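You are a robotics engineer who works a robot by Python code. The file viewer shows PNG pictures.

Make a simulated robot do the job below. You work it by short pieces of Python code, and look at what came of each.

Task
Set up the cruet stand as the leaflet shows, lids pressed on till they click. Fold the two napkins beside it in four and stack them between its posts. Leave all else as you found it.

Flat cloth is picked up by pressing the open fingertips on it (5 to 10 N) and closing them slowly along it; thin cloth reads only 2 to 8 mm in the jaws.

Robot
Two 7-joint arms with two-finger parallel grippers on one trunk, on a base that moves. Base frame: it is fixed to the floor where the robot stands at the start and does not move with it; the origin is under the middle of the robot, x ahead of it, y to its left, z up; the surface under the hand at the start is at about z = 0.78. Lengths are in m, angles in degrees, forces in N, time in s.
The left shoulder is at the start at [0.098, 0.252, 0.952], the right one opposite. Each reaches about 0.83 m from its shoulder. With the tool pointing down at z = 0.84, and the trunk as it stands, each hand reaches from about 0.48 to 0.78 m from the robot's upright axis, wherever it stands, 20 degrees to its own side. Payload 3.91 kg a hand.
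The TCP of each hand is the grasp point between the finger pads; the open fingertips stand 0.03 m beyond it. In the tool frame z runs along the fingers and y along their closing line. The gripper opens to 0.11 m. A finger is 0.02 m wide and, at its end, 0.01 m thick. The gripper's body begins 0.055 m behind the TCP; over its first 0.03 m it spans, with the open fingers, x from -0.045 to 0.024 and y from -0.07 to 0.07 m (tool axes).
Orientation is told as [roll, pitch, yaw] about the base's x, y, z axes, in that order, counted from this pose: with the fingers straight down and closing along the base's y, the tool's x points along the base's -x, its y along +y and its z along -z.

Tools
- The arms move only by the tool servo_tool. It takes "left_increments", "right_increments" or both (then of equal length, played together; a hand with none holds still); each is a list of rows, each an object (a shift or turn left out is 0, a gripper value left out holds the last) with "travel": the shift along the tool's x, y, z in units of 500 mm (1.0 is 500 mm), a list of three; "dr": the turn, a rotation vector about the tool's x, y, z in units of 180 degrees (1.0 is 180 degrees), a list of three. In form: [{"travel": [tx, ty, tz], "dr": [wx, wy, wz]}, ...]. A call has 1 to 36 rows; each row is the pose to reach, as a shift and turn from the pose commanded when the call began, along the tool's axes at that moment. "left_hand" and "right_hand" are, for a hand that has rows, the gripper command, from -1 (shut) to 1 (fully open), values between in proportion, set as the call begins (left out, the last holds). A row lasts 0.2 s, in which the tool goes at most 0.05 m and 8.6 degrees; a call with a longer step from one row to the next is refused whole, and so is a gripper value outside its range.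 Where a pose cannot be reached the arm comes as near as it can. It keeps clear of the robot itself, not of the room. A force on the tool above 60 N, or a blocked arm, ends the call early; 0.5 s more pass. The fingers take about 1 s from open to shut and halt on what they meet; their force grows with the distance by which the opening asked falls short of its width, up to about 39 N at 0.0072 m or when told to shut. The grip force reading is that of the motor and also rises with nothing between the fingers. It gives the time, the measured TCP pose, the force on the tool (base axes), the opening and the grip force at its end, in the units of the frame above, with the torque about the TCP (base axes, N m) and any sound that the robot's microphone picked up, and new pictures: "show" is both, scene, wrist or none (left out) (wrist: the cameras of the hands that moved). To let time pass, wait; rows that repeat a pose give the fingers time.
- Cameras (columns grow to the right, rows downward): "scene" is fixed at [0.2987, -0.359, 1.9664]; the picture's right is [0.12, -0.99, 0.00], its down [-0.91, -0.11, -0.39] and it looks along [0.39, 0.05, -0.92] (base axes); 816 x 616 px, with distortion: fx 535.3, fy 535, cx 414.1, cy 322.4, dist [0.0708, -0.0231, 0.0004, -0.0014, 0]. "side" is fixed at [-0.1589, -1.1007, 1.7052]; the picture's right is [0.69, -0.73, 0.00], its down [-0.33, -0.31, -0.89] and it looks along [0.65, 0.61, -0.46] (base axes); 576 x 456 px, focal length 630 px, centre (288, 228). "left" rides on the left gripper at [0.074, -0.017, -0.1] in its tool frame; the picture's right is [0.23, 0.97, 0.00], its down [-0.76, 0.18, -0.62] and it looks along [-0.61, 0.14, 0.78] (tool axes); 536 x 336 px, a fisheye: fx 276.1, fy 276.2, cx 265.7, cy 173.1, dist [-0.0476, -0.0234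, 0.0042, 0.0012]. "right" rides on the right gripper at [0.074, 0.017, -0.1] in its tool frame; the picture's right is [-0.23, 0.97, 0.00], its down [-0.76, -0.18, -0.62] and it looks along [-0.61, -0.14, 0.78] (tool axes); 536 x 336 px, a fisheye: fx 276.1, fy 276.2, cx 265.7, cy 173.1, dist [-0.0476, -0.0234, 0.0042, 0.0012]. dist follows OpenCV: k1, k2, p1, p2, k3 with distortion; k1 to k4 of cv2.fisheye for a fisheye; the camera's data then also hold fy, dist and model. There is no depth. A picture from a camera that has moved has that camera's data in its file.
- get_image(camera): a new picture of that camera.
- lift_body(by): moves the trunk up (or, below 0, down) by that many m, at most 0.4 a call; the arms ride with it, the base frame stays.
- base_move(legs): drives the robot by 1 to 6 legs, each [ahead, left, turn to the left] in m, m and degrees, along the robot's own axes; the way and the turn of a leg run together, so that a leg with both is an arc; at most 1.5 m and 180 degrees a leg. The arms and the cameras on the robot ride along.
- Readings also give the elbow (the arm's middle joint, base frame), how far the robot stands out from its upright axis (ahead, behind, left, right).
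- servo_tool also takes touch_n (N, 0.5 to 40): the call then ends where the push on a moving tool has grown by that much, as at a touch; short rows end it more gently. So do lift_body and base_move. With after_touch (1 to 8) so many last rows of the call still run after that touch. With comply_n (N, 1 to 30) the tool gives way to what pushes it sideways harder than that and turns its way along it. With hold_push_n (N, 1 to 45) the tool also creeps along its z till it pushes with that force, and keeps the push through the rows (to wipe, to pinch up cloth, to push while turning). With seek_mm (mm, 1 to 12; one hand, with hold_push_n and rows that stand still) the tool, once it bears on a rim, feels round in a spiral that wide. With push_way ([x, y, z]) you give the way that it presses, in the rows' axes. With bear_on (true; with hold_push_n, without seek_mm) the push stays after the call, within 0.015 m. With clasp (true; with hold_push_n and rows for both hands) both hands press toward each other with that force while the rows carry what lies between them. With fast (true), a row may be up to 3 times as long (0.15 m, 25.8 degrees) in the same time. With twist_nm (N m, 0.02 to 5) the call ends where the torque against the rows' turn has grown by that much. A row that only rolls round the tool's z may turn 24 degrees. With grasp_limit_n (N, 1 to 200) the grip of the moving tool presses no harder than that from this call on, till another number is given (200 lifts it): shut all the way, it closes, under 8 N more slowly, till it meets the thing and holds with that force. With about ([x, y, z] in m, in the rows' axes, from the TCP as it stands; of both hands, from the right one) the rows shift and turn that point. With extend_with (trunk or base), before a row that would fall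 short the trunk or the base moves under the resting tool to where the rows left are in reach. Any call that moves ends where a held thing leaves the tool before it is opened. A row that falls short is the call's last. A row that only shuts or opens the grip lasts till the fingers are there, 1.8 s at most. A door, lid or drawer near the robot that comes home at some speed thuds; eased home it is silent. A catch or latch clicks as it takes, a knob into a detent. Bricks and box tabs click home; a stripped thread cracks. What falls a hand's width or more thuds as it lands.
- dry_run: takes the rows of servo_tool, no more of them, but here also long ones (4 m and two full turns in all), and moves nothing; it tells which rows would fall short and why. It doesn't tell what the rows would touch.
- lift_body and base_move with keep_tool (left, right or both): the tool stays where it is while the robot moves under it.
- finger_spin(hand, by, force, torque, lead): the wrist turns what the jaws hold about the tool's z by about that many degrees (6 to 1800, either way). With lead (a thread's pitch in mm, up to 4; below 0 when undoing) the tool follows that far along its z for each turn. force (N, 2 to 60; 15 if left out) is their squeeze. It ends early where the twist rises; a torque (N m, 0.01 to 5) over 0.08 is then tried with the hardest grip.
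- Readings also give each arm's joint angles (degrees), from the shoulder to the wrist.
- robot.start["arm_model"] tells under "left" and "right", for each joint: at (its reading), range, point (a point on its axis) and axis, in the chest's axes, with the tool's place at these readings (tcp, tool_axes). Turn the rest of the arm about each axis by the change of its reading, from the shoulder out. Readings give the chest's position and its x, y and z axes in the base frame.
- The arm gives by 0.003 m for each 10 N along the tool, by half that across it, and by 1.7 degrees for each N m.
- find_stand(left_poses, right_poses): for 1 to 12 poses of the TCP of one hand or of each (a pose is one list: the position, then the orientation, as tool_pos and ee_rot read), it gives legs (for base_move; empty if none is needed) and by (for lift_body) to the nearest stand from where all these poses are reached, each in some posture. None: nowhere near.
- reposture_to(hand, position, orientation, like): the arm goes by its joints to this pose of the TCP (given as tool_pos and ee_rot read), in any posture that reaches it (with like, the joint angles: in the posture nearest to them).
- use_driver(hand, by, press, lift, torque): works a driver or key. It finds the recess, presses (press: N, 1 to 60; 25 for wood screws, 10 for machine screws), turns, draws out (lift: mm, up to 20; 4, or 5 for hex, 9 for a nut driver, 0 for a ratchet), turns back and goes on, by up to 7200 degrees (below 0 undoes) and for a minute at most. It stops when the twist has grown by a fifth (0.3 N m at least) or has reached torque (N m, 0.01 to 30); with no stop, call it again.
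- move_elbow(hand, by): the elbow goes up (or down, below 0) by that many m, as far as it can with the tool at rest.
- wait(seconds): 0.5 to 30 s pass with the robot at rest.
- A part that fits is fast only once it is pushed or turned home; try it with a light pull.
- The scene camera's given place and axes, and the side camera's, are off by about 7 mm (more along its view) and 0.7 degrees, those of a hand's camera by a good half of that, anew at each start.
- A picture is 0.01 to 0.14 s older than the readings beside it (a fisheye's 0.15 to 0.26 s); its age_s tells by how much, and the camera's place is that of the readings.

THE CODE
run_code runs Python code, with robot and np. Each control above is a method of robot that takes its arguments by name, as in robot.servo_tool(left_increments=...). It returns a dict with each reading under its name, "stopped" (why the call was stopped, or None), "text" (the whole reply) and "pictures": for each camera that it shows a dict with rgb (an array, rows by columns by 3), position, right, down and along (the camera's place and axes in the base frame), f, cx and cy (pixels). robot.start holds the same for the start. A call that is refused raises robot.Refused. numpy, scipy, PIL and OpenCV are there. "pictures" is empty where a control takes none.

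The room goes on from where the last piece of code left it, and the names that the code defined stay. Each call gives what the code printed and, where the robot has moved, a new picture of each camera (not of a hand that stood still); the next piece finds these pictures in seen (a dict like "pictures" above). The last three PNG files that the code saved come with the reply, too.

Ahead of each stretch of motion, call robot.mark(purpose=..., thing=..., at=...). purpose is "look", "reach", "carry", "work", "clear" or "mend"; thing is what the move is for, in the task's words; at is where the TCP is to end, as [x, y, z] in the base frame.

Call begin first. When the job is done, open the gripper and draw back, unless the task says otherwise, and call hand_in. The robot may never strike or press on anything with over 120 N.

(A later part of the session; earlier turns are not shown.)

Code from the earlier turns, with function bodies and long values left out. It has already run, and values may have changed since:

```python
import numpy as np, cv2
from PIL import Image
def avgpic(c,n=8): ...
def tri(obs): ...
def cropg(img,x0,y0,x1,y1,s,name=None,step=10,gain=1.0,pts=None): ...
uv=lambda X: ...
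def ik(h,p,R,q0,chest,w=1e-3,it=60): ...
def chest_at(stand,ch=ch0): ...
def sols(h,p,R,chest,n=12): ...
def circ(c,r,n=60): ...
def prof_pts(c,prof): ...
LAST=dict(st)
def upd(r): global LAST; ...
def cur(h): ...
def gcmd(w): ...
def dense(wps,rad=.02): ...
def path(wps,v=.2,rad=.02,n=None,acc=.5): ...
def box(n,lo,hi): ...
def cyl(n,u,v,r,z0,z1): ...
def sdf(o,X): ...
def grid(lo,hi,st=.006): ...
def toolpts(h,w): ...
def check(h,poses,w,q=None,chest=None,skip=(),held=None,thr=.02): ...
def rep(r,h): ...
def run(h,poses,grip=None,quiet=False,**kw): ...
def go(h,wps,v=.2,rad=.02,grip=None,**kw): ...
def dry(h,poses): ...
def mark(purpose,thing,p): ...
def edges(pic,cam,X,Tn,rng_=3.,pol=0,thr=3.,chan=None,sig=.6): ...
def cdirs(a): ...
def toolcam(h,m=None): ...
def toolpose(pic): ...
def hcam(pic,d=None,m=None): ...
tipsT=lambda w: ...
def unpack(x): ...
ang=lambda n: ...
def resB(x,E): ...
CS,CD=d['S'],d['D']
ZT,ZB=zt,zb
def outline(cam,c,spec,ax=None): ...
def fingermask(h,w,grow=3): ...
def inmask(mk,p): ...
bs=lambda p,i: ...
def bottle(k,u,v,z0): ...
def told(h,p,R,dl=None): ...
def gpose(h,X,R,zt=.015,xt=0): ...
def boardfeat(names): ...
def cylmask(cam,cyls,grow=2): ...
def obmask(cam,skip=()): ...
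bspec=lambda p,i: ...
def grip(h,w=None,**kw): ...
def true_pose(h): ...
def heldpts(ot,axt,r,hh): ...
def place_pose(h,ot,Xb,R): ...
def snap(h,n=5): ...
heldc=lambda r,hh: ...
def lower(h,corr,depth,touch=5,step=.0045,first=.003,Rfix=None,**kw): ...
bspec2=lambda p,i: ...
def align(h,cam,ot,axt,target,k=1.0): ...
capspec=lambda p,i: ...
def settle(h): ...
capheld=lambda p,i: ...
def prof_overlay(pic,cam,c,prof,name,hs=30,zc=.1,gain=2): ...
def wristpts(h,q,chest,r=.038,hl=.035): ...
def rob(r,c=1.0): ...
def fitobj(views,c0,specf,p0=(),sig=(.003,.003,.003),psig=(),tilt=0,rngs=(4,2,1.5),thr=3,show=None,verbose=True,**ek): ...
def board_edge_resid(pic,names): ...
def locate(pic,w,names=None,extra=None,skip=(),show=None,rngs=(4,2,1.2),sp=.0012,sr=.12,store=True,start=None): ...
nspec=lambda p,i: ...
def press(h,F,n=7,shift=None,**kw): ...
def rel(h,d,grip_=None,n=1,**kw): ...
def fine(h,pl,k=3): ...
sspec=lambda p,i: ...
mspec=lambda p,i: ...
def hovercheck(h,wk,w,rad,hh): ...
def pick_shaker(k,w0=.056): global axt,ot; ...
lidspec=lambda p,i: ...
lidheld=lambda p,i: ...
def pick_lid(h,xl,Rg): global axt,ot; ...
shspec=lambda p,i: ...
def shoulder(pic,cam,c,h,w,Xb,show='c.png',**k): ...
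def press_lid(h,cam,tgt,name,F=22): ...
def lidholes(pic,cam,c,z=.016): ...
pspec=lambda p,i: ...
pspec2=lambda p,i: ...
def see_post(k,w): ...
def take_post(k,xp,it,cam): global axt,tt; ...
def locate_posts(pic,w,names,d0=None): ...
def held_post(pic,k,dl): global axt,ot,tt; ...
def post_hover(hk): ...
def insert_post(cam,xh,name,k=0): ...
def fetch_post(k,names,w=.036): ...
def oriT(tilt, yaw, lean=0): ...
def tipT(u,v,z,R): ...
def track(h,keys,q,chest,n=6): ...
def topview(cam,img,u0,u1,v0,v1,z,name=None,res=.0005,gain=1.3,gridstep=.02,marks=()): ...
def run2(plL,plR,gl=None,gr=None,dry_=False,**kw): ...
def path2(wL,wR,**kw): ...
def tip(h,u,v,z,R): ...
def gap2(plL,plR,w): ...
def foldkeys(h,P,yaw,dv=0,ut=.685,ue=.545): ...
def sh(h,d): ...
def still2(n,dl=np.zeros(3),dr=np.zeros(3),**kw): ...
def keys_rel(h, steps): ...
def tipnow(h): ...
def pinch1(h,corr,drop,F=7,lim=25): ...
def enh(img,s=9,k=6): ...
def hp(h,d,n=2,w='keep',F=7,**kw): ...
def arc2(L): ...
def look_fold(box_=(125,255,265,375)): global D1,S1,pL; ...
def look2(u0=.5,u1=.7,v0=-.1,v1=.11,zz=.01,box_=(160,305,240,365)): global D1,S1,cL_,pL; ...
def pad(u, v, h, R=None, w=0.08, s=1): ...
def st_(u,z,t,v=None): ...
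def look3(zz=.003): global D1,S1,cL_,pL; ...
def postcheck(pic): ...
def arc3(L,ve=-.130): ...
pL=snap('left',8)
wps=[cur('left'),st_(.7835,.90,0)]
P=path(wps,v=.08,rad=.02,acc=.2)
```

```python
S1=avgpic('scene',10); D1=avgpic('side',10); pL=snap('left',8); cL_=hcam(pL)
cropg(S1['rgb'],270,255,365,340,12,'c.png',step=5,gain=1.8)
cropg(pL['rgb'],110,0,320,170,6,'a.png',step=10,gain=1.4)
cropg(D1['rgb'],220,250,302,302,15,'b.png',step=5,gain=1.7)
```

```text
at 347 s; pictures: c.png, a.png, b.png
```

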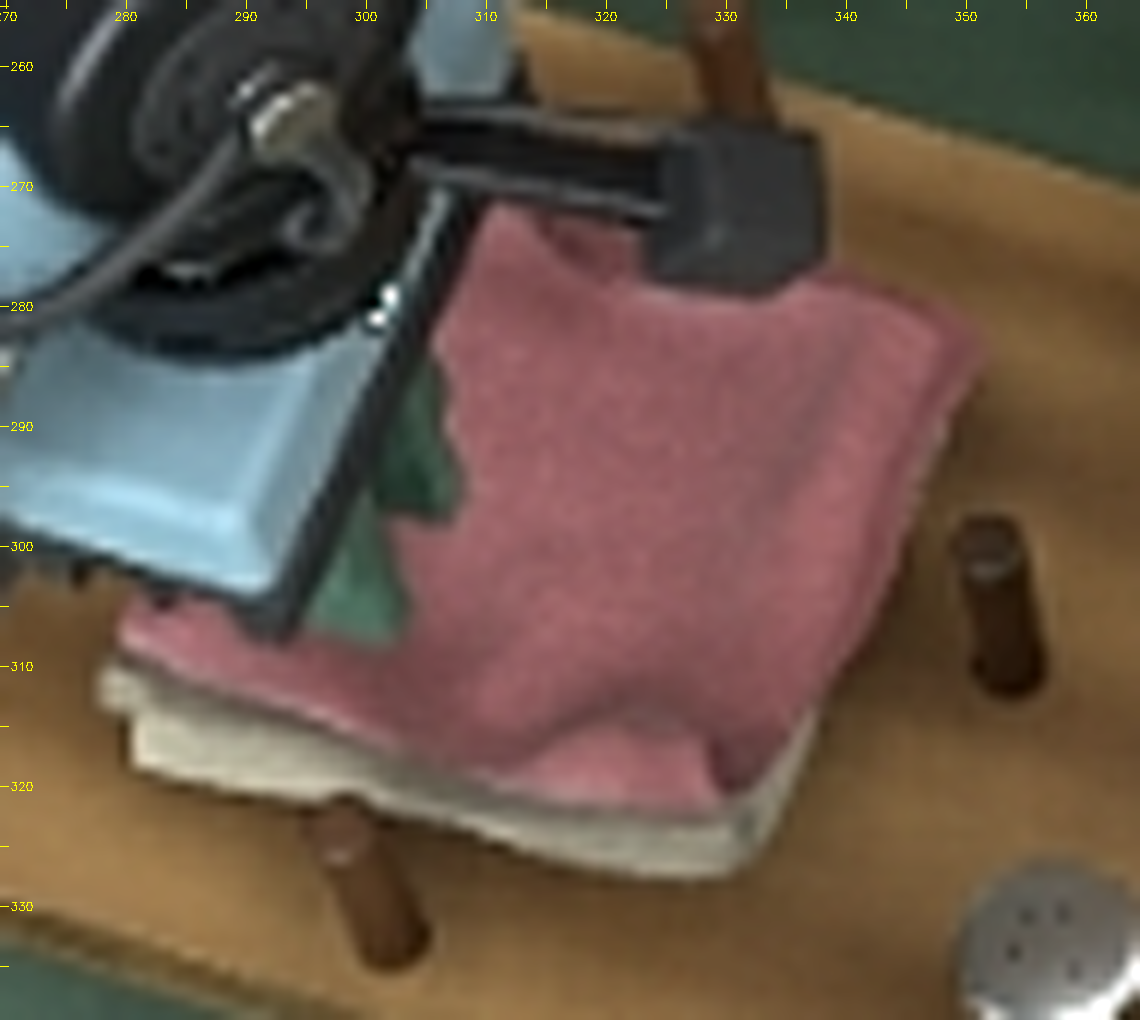

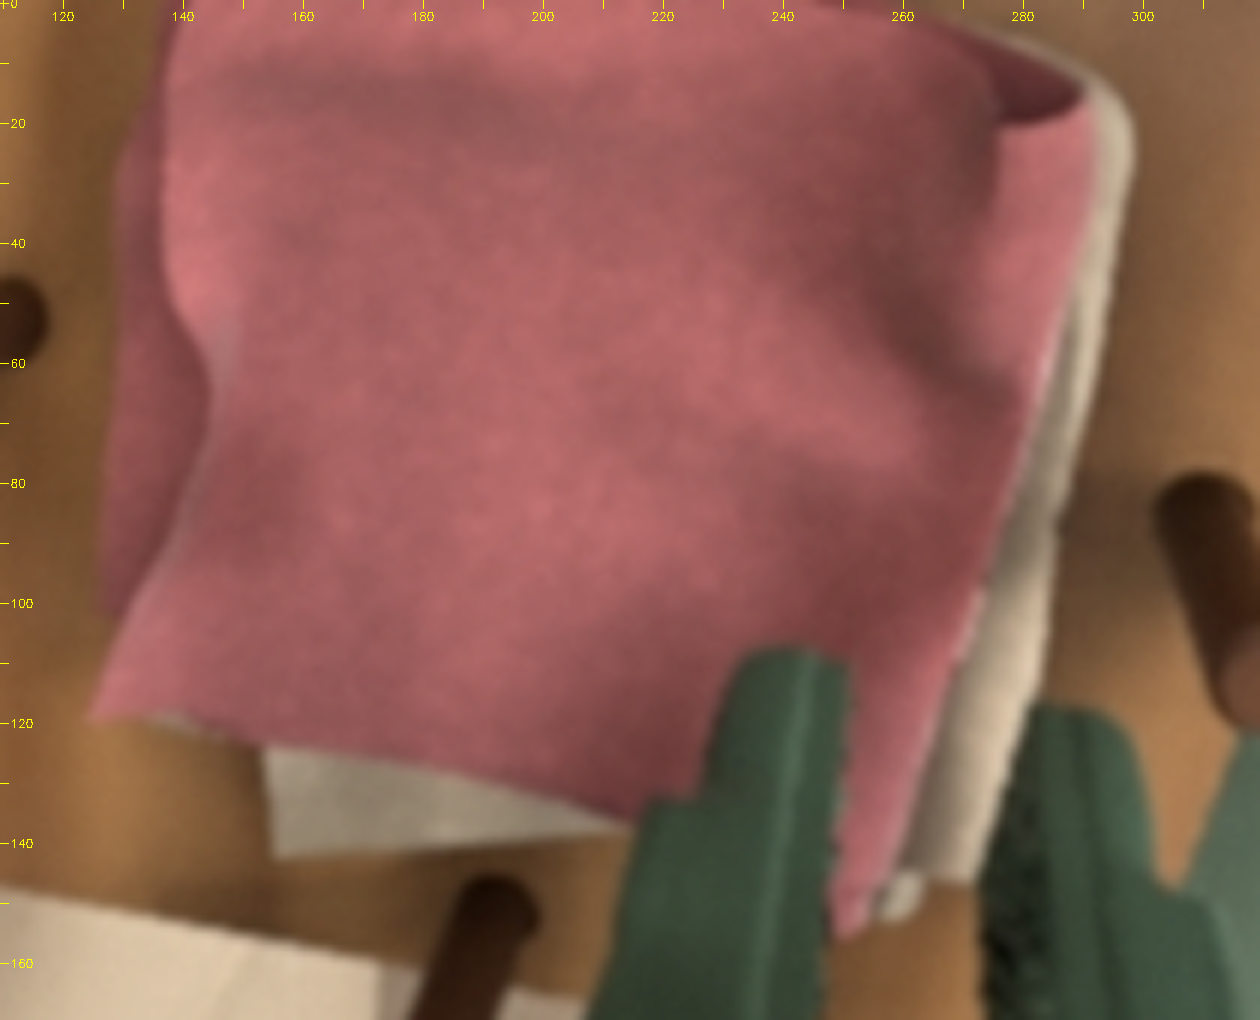

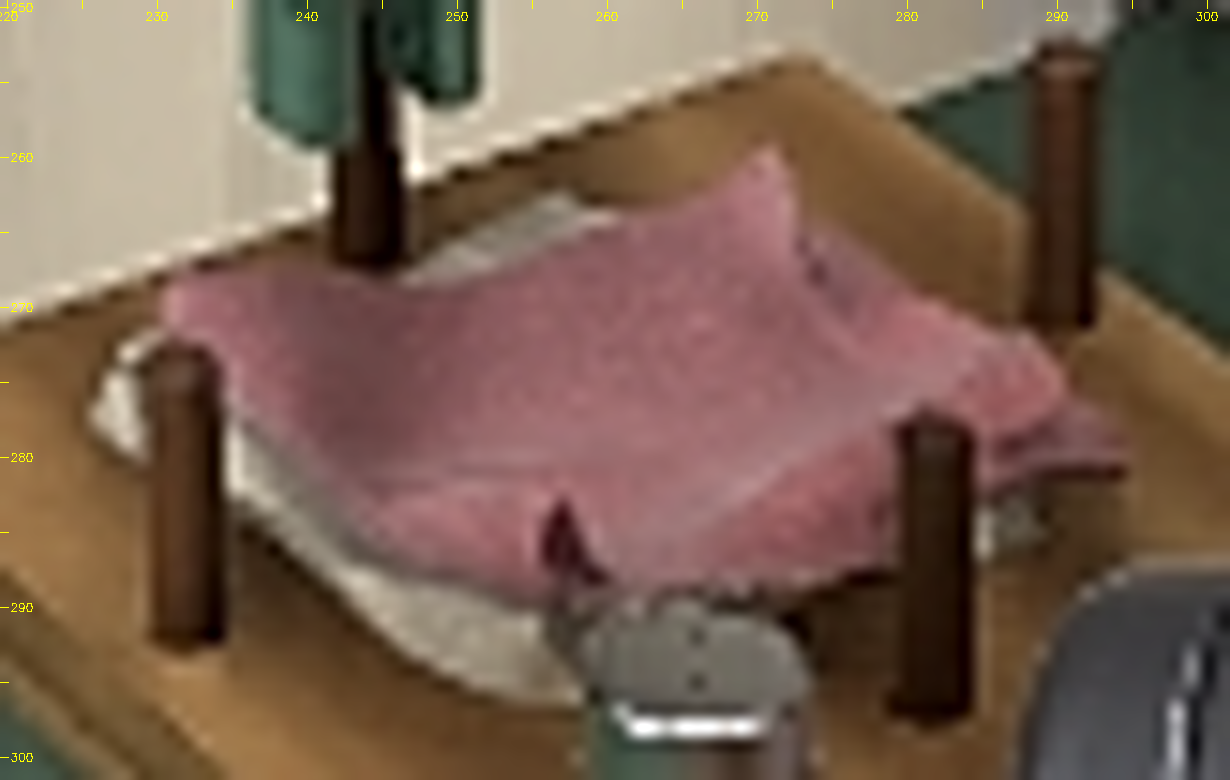

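```python
pts={
'pink spine creased top':[(CS,(328,315.5)),(CD,(257,282.5)),(cL_,(277,20))],
'pink spine creased low':[(CS,(329.5,321)),(CD,(255.5,288)),(cL_,(291,14))],
'pink spine loose end':[(CS,(279.5,307.5)),(CD,(230.5,269)),(cL_,(250,155))],
'pink back-left':[(CD,(271,259.5)),(cL_,(124.5,119))],
'pink back-right top':[(CS,(347,282)),(CD,(290,275))],
'pink back-right bottom':[(CS,(351.5,283)),(CD,(294.5,280))],
'beige back-left':[(CD,(257,262.5)),(cL_,(155,142))],
'beige front-left':[(CS,(280.5,318)),(CD,(226,277)),(cL_,(271.5,146))],
}
for k,o in pts.items():
    X,e=tri(o); print(k,uv(X),'h %.3f'%(X[2]-ZB),e)
# whole-scene comparison with the start
S0=robot.start['pictures']['scene']['rgb']; D0=robot.start['pictures']['side']['rgb']
Image.fromarray(np.clip(np.hstack([S0,S1['rgb']]).astype(float)*1.3,0,255).astype(np.uint8)).save('a.png')
Image.fromarray(np.clip(np.hstack([D0,D1['rgb']]).astype(float)*1.3,0,255).astype(np.uint8)).resize((1728,684),Image.LANCZOS).save('b.png')
cropg(S1['rgb'],245,0,560,260,4,'c.png',step=50,gain=1.4)
```

```text
pink spine creased top [0.7868 0.0402 0.8455] h 0.036 [array([ 0.1, -0.3]), array([0.6, 0.3]), array([2.4, 2.2])]
pink spine creased low [0.7783 0.0344 0.8355] h 0.026 [array([ 0.2, -0.1]), array([0.6, 0.2]), array([1.7, 2.3])]
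pink spine loose end [0.7782 0.1603 0.8288] h 0.020 [array([-0.3, -1.1]), array([0.2, 0.5]), array([ 2.3, -0.1])]
pink back-left [0.9034 0.1523 0.8214] h 0.012 [array([0.1, 0. ]), array([0.3, 0.2])]
pink back-right top [0.8826 0.0321 0.8387] h 0.030 [array([-0.1,  0.1]), array([ 0.2, -0. ])]
pink back-right bottom [0.8912 0.0251 0.8235] h 0.014 [array([ 0.1, -0.1]), array([-0.1,  0.1])]
beige back-left [0.8759 0.1828 0.8063] h -0.003 [array([0. , 0.1]), array([0., 0.])]
beige front-left [0.7595 0.1542 0.8138] h 0.005 [array([-0.7, -1.2]), array([0.1, 0.4]), array([ 2.3, -1.6])]
at 347 s; pictures: a.png, b.png, c.png
```

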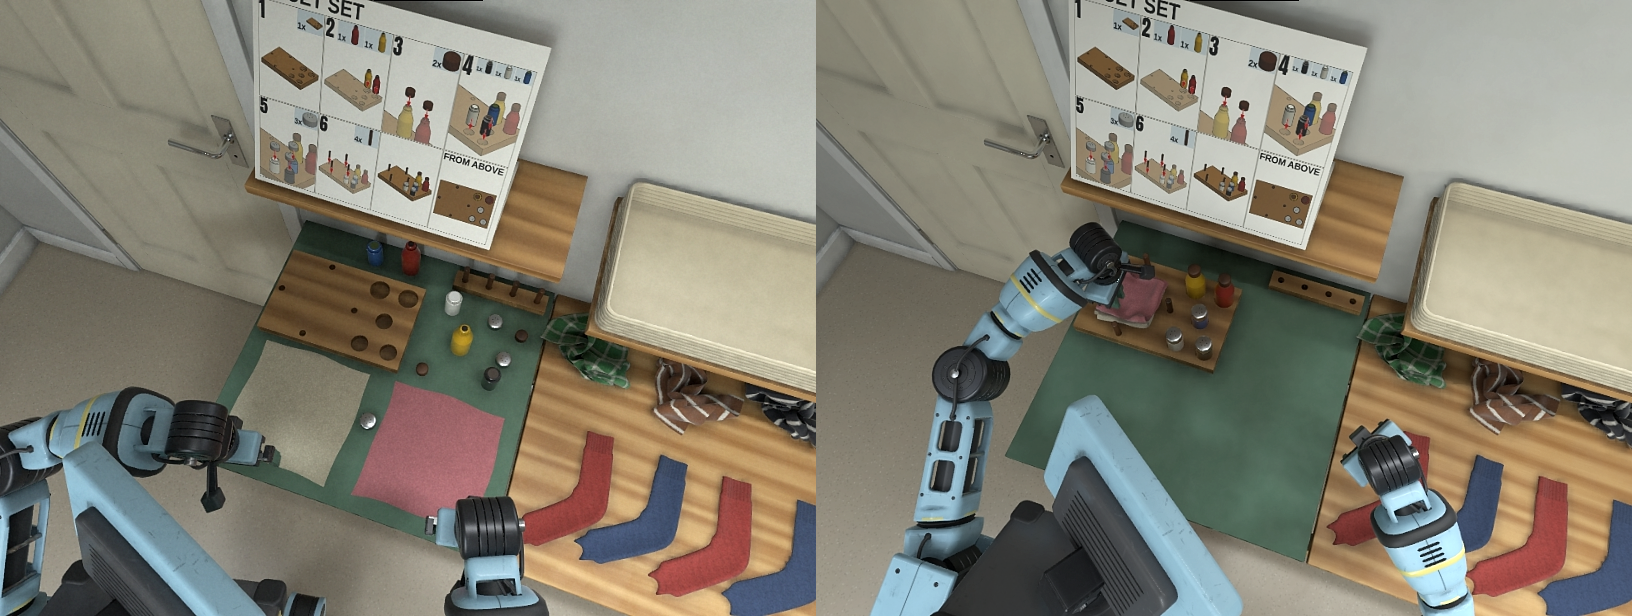

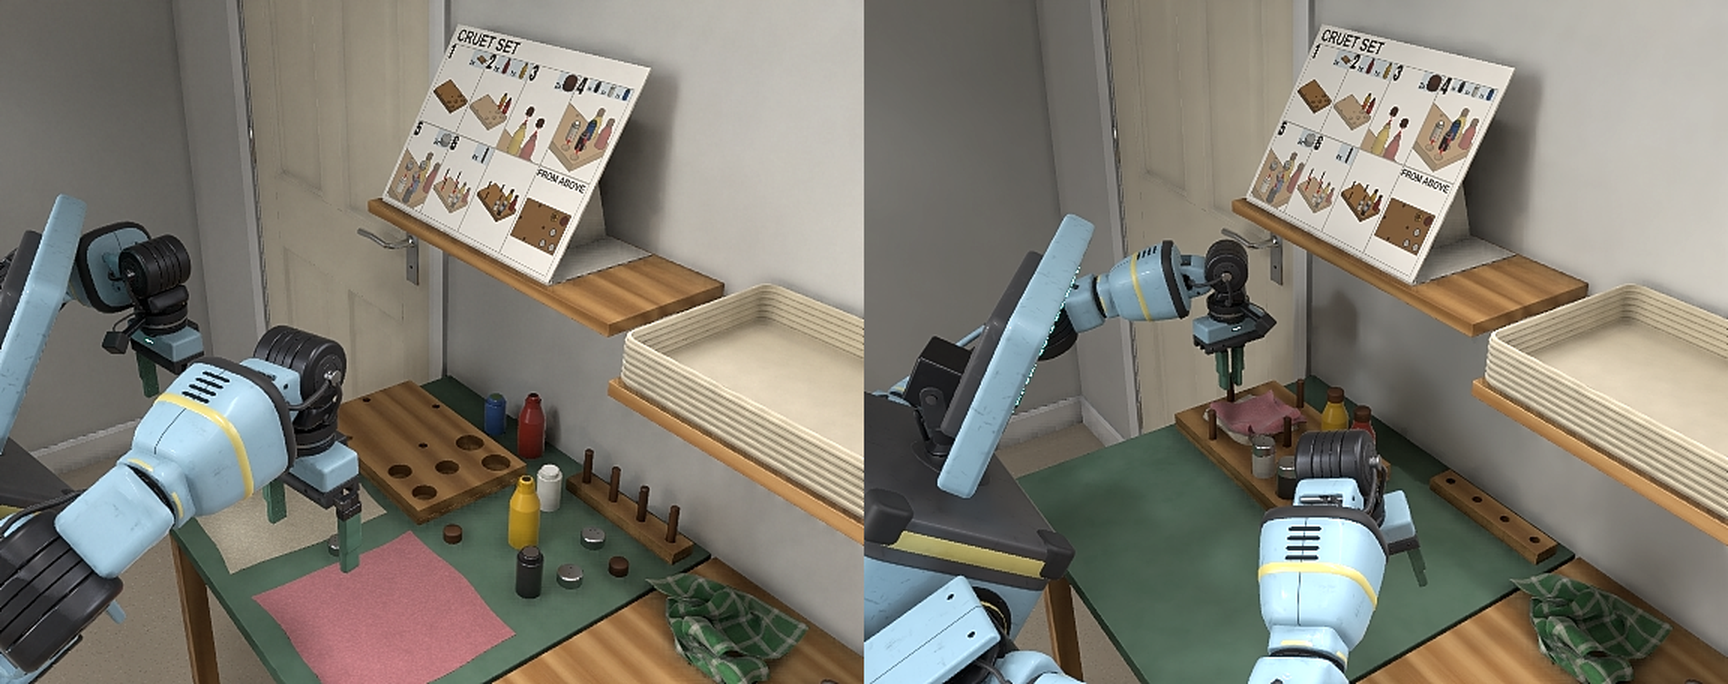

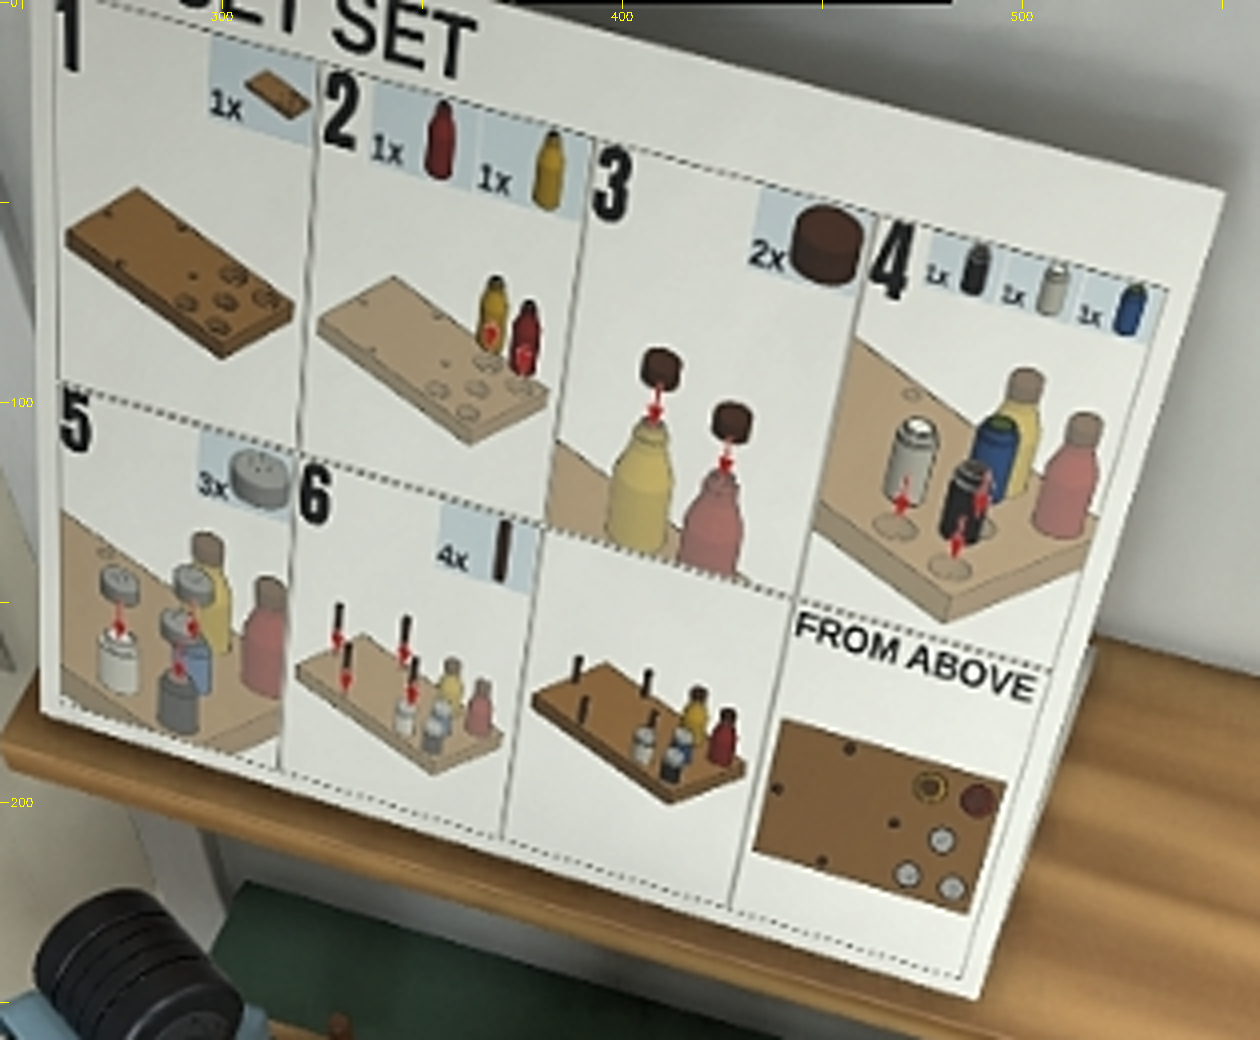

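```python
wps=[cur('left'),st_(.775,.935,2),tip('left',.62,.16,.965,oriT(10,80))]
P=path(wps,v=.2,rad=.03,acc=.4); print(len(P)); check('left',P,.08,thr=.04)
mark('clear','napkin stack',P[-1][0])
run('left',P,gcmd(.08))
upd(robot.wait(seconds=1.0))
S1=avgpic('scene',10); D1=avgpic('side',10)
cropg(S1['rgb'],250,235,440,385,6,'a.png',step=20,gain=1.7)
cropg(D1['rgb'],200,235,345,335,8,'b.png',step=20,gain=1.6)
topview(CS,S1['rgb'],.70,.96,-.04,.22,ZB+.012,'c.png',res=.0003,gain=1.7)
print(tipnow('left'),tipnow('right'),LAST['left_width'],LAST['right_width'])
```

```text
8
 check n=8 ikerr 0.0001 q [154.  51. -83. 104. -75. 106. -45.] | wrist-shelf 0.024@0
left t 348.8 stop None uvz [0.6134 0.161  0.9927] rpy [-10.3  -1.6  80.2] F [0.4 0.1 0.1] Tq [-0.01  0.04  0.02] w 0.0799 g 0.0 q [155.1, 51.7, -84.9, 104.5, -75.1, 104.5, -44.8] el [0.405 0.387 1.061]
    {"left joints allow a turn about the tool's z of": [130.0, -220.0], 'stops so far': 1}
[0.6189 0.1611 0.9633] [ 0.637  -0.4791  0.9438] 0.0799 0.0795
at 350 s; pictures: scene, left, side, a.png, b.png, c.png
```

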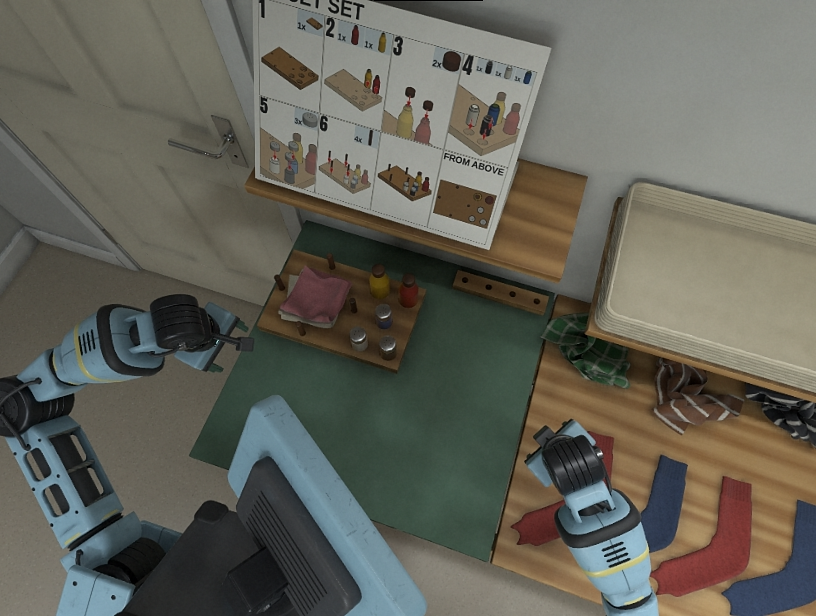

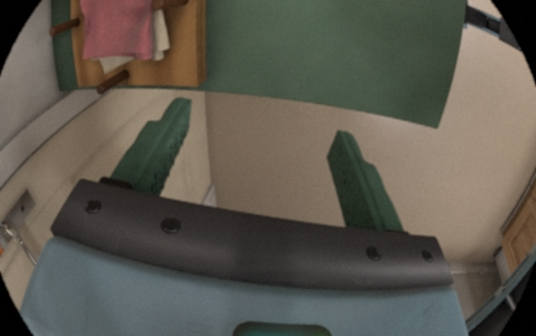

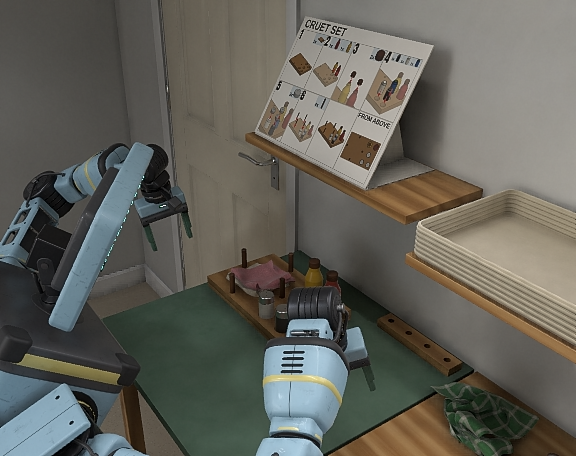

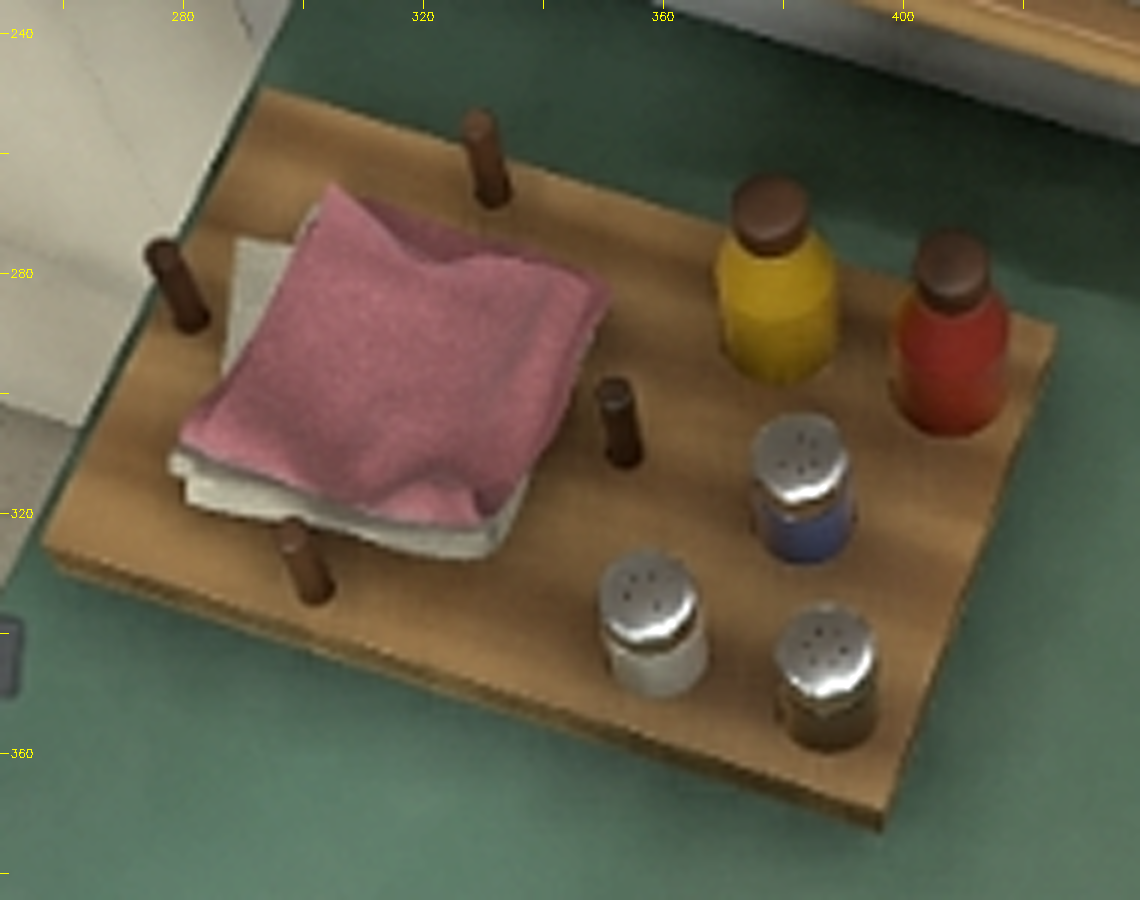

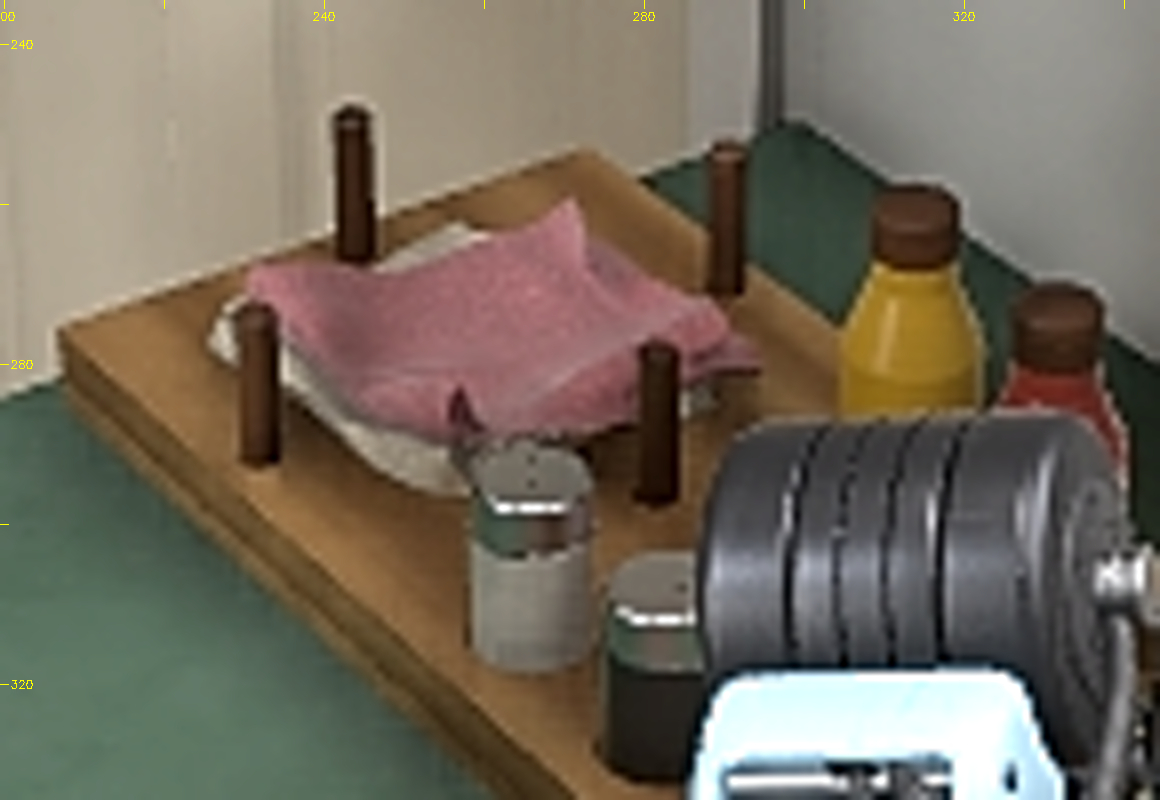

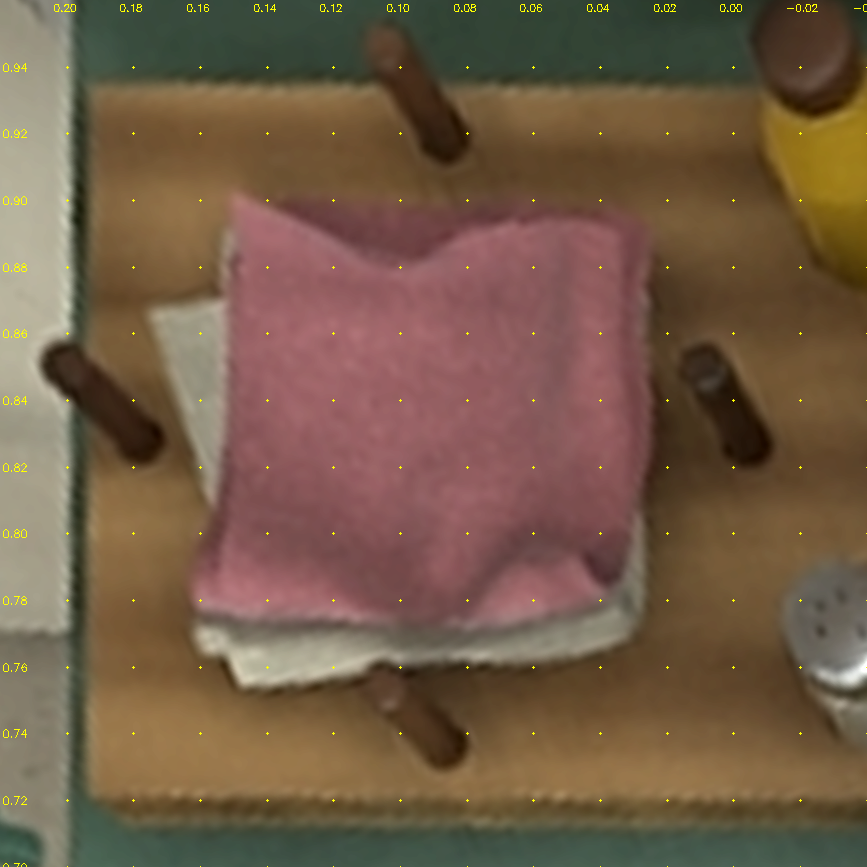

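Request:
hand_in()

```text
Handed in.
```

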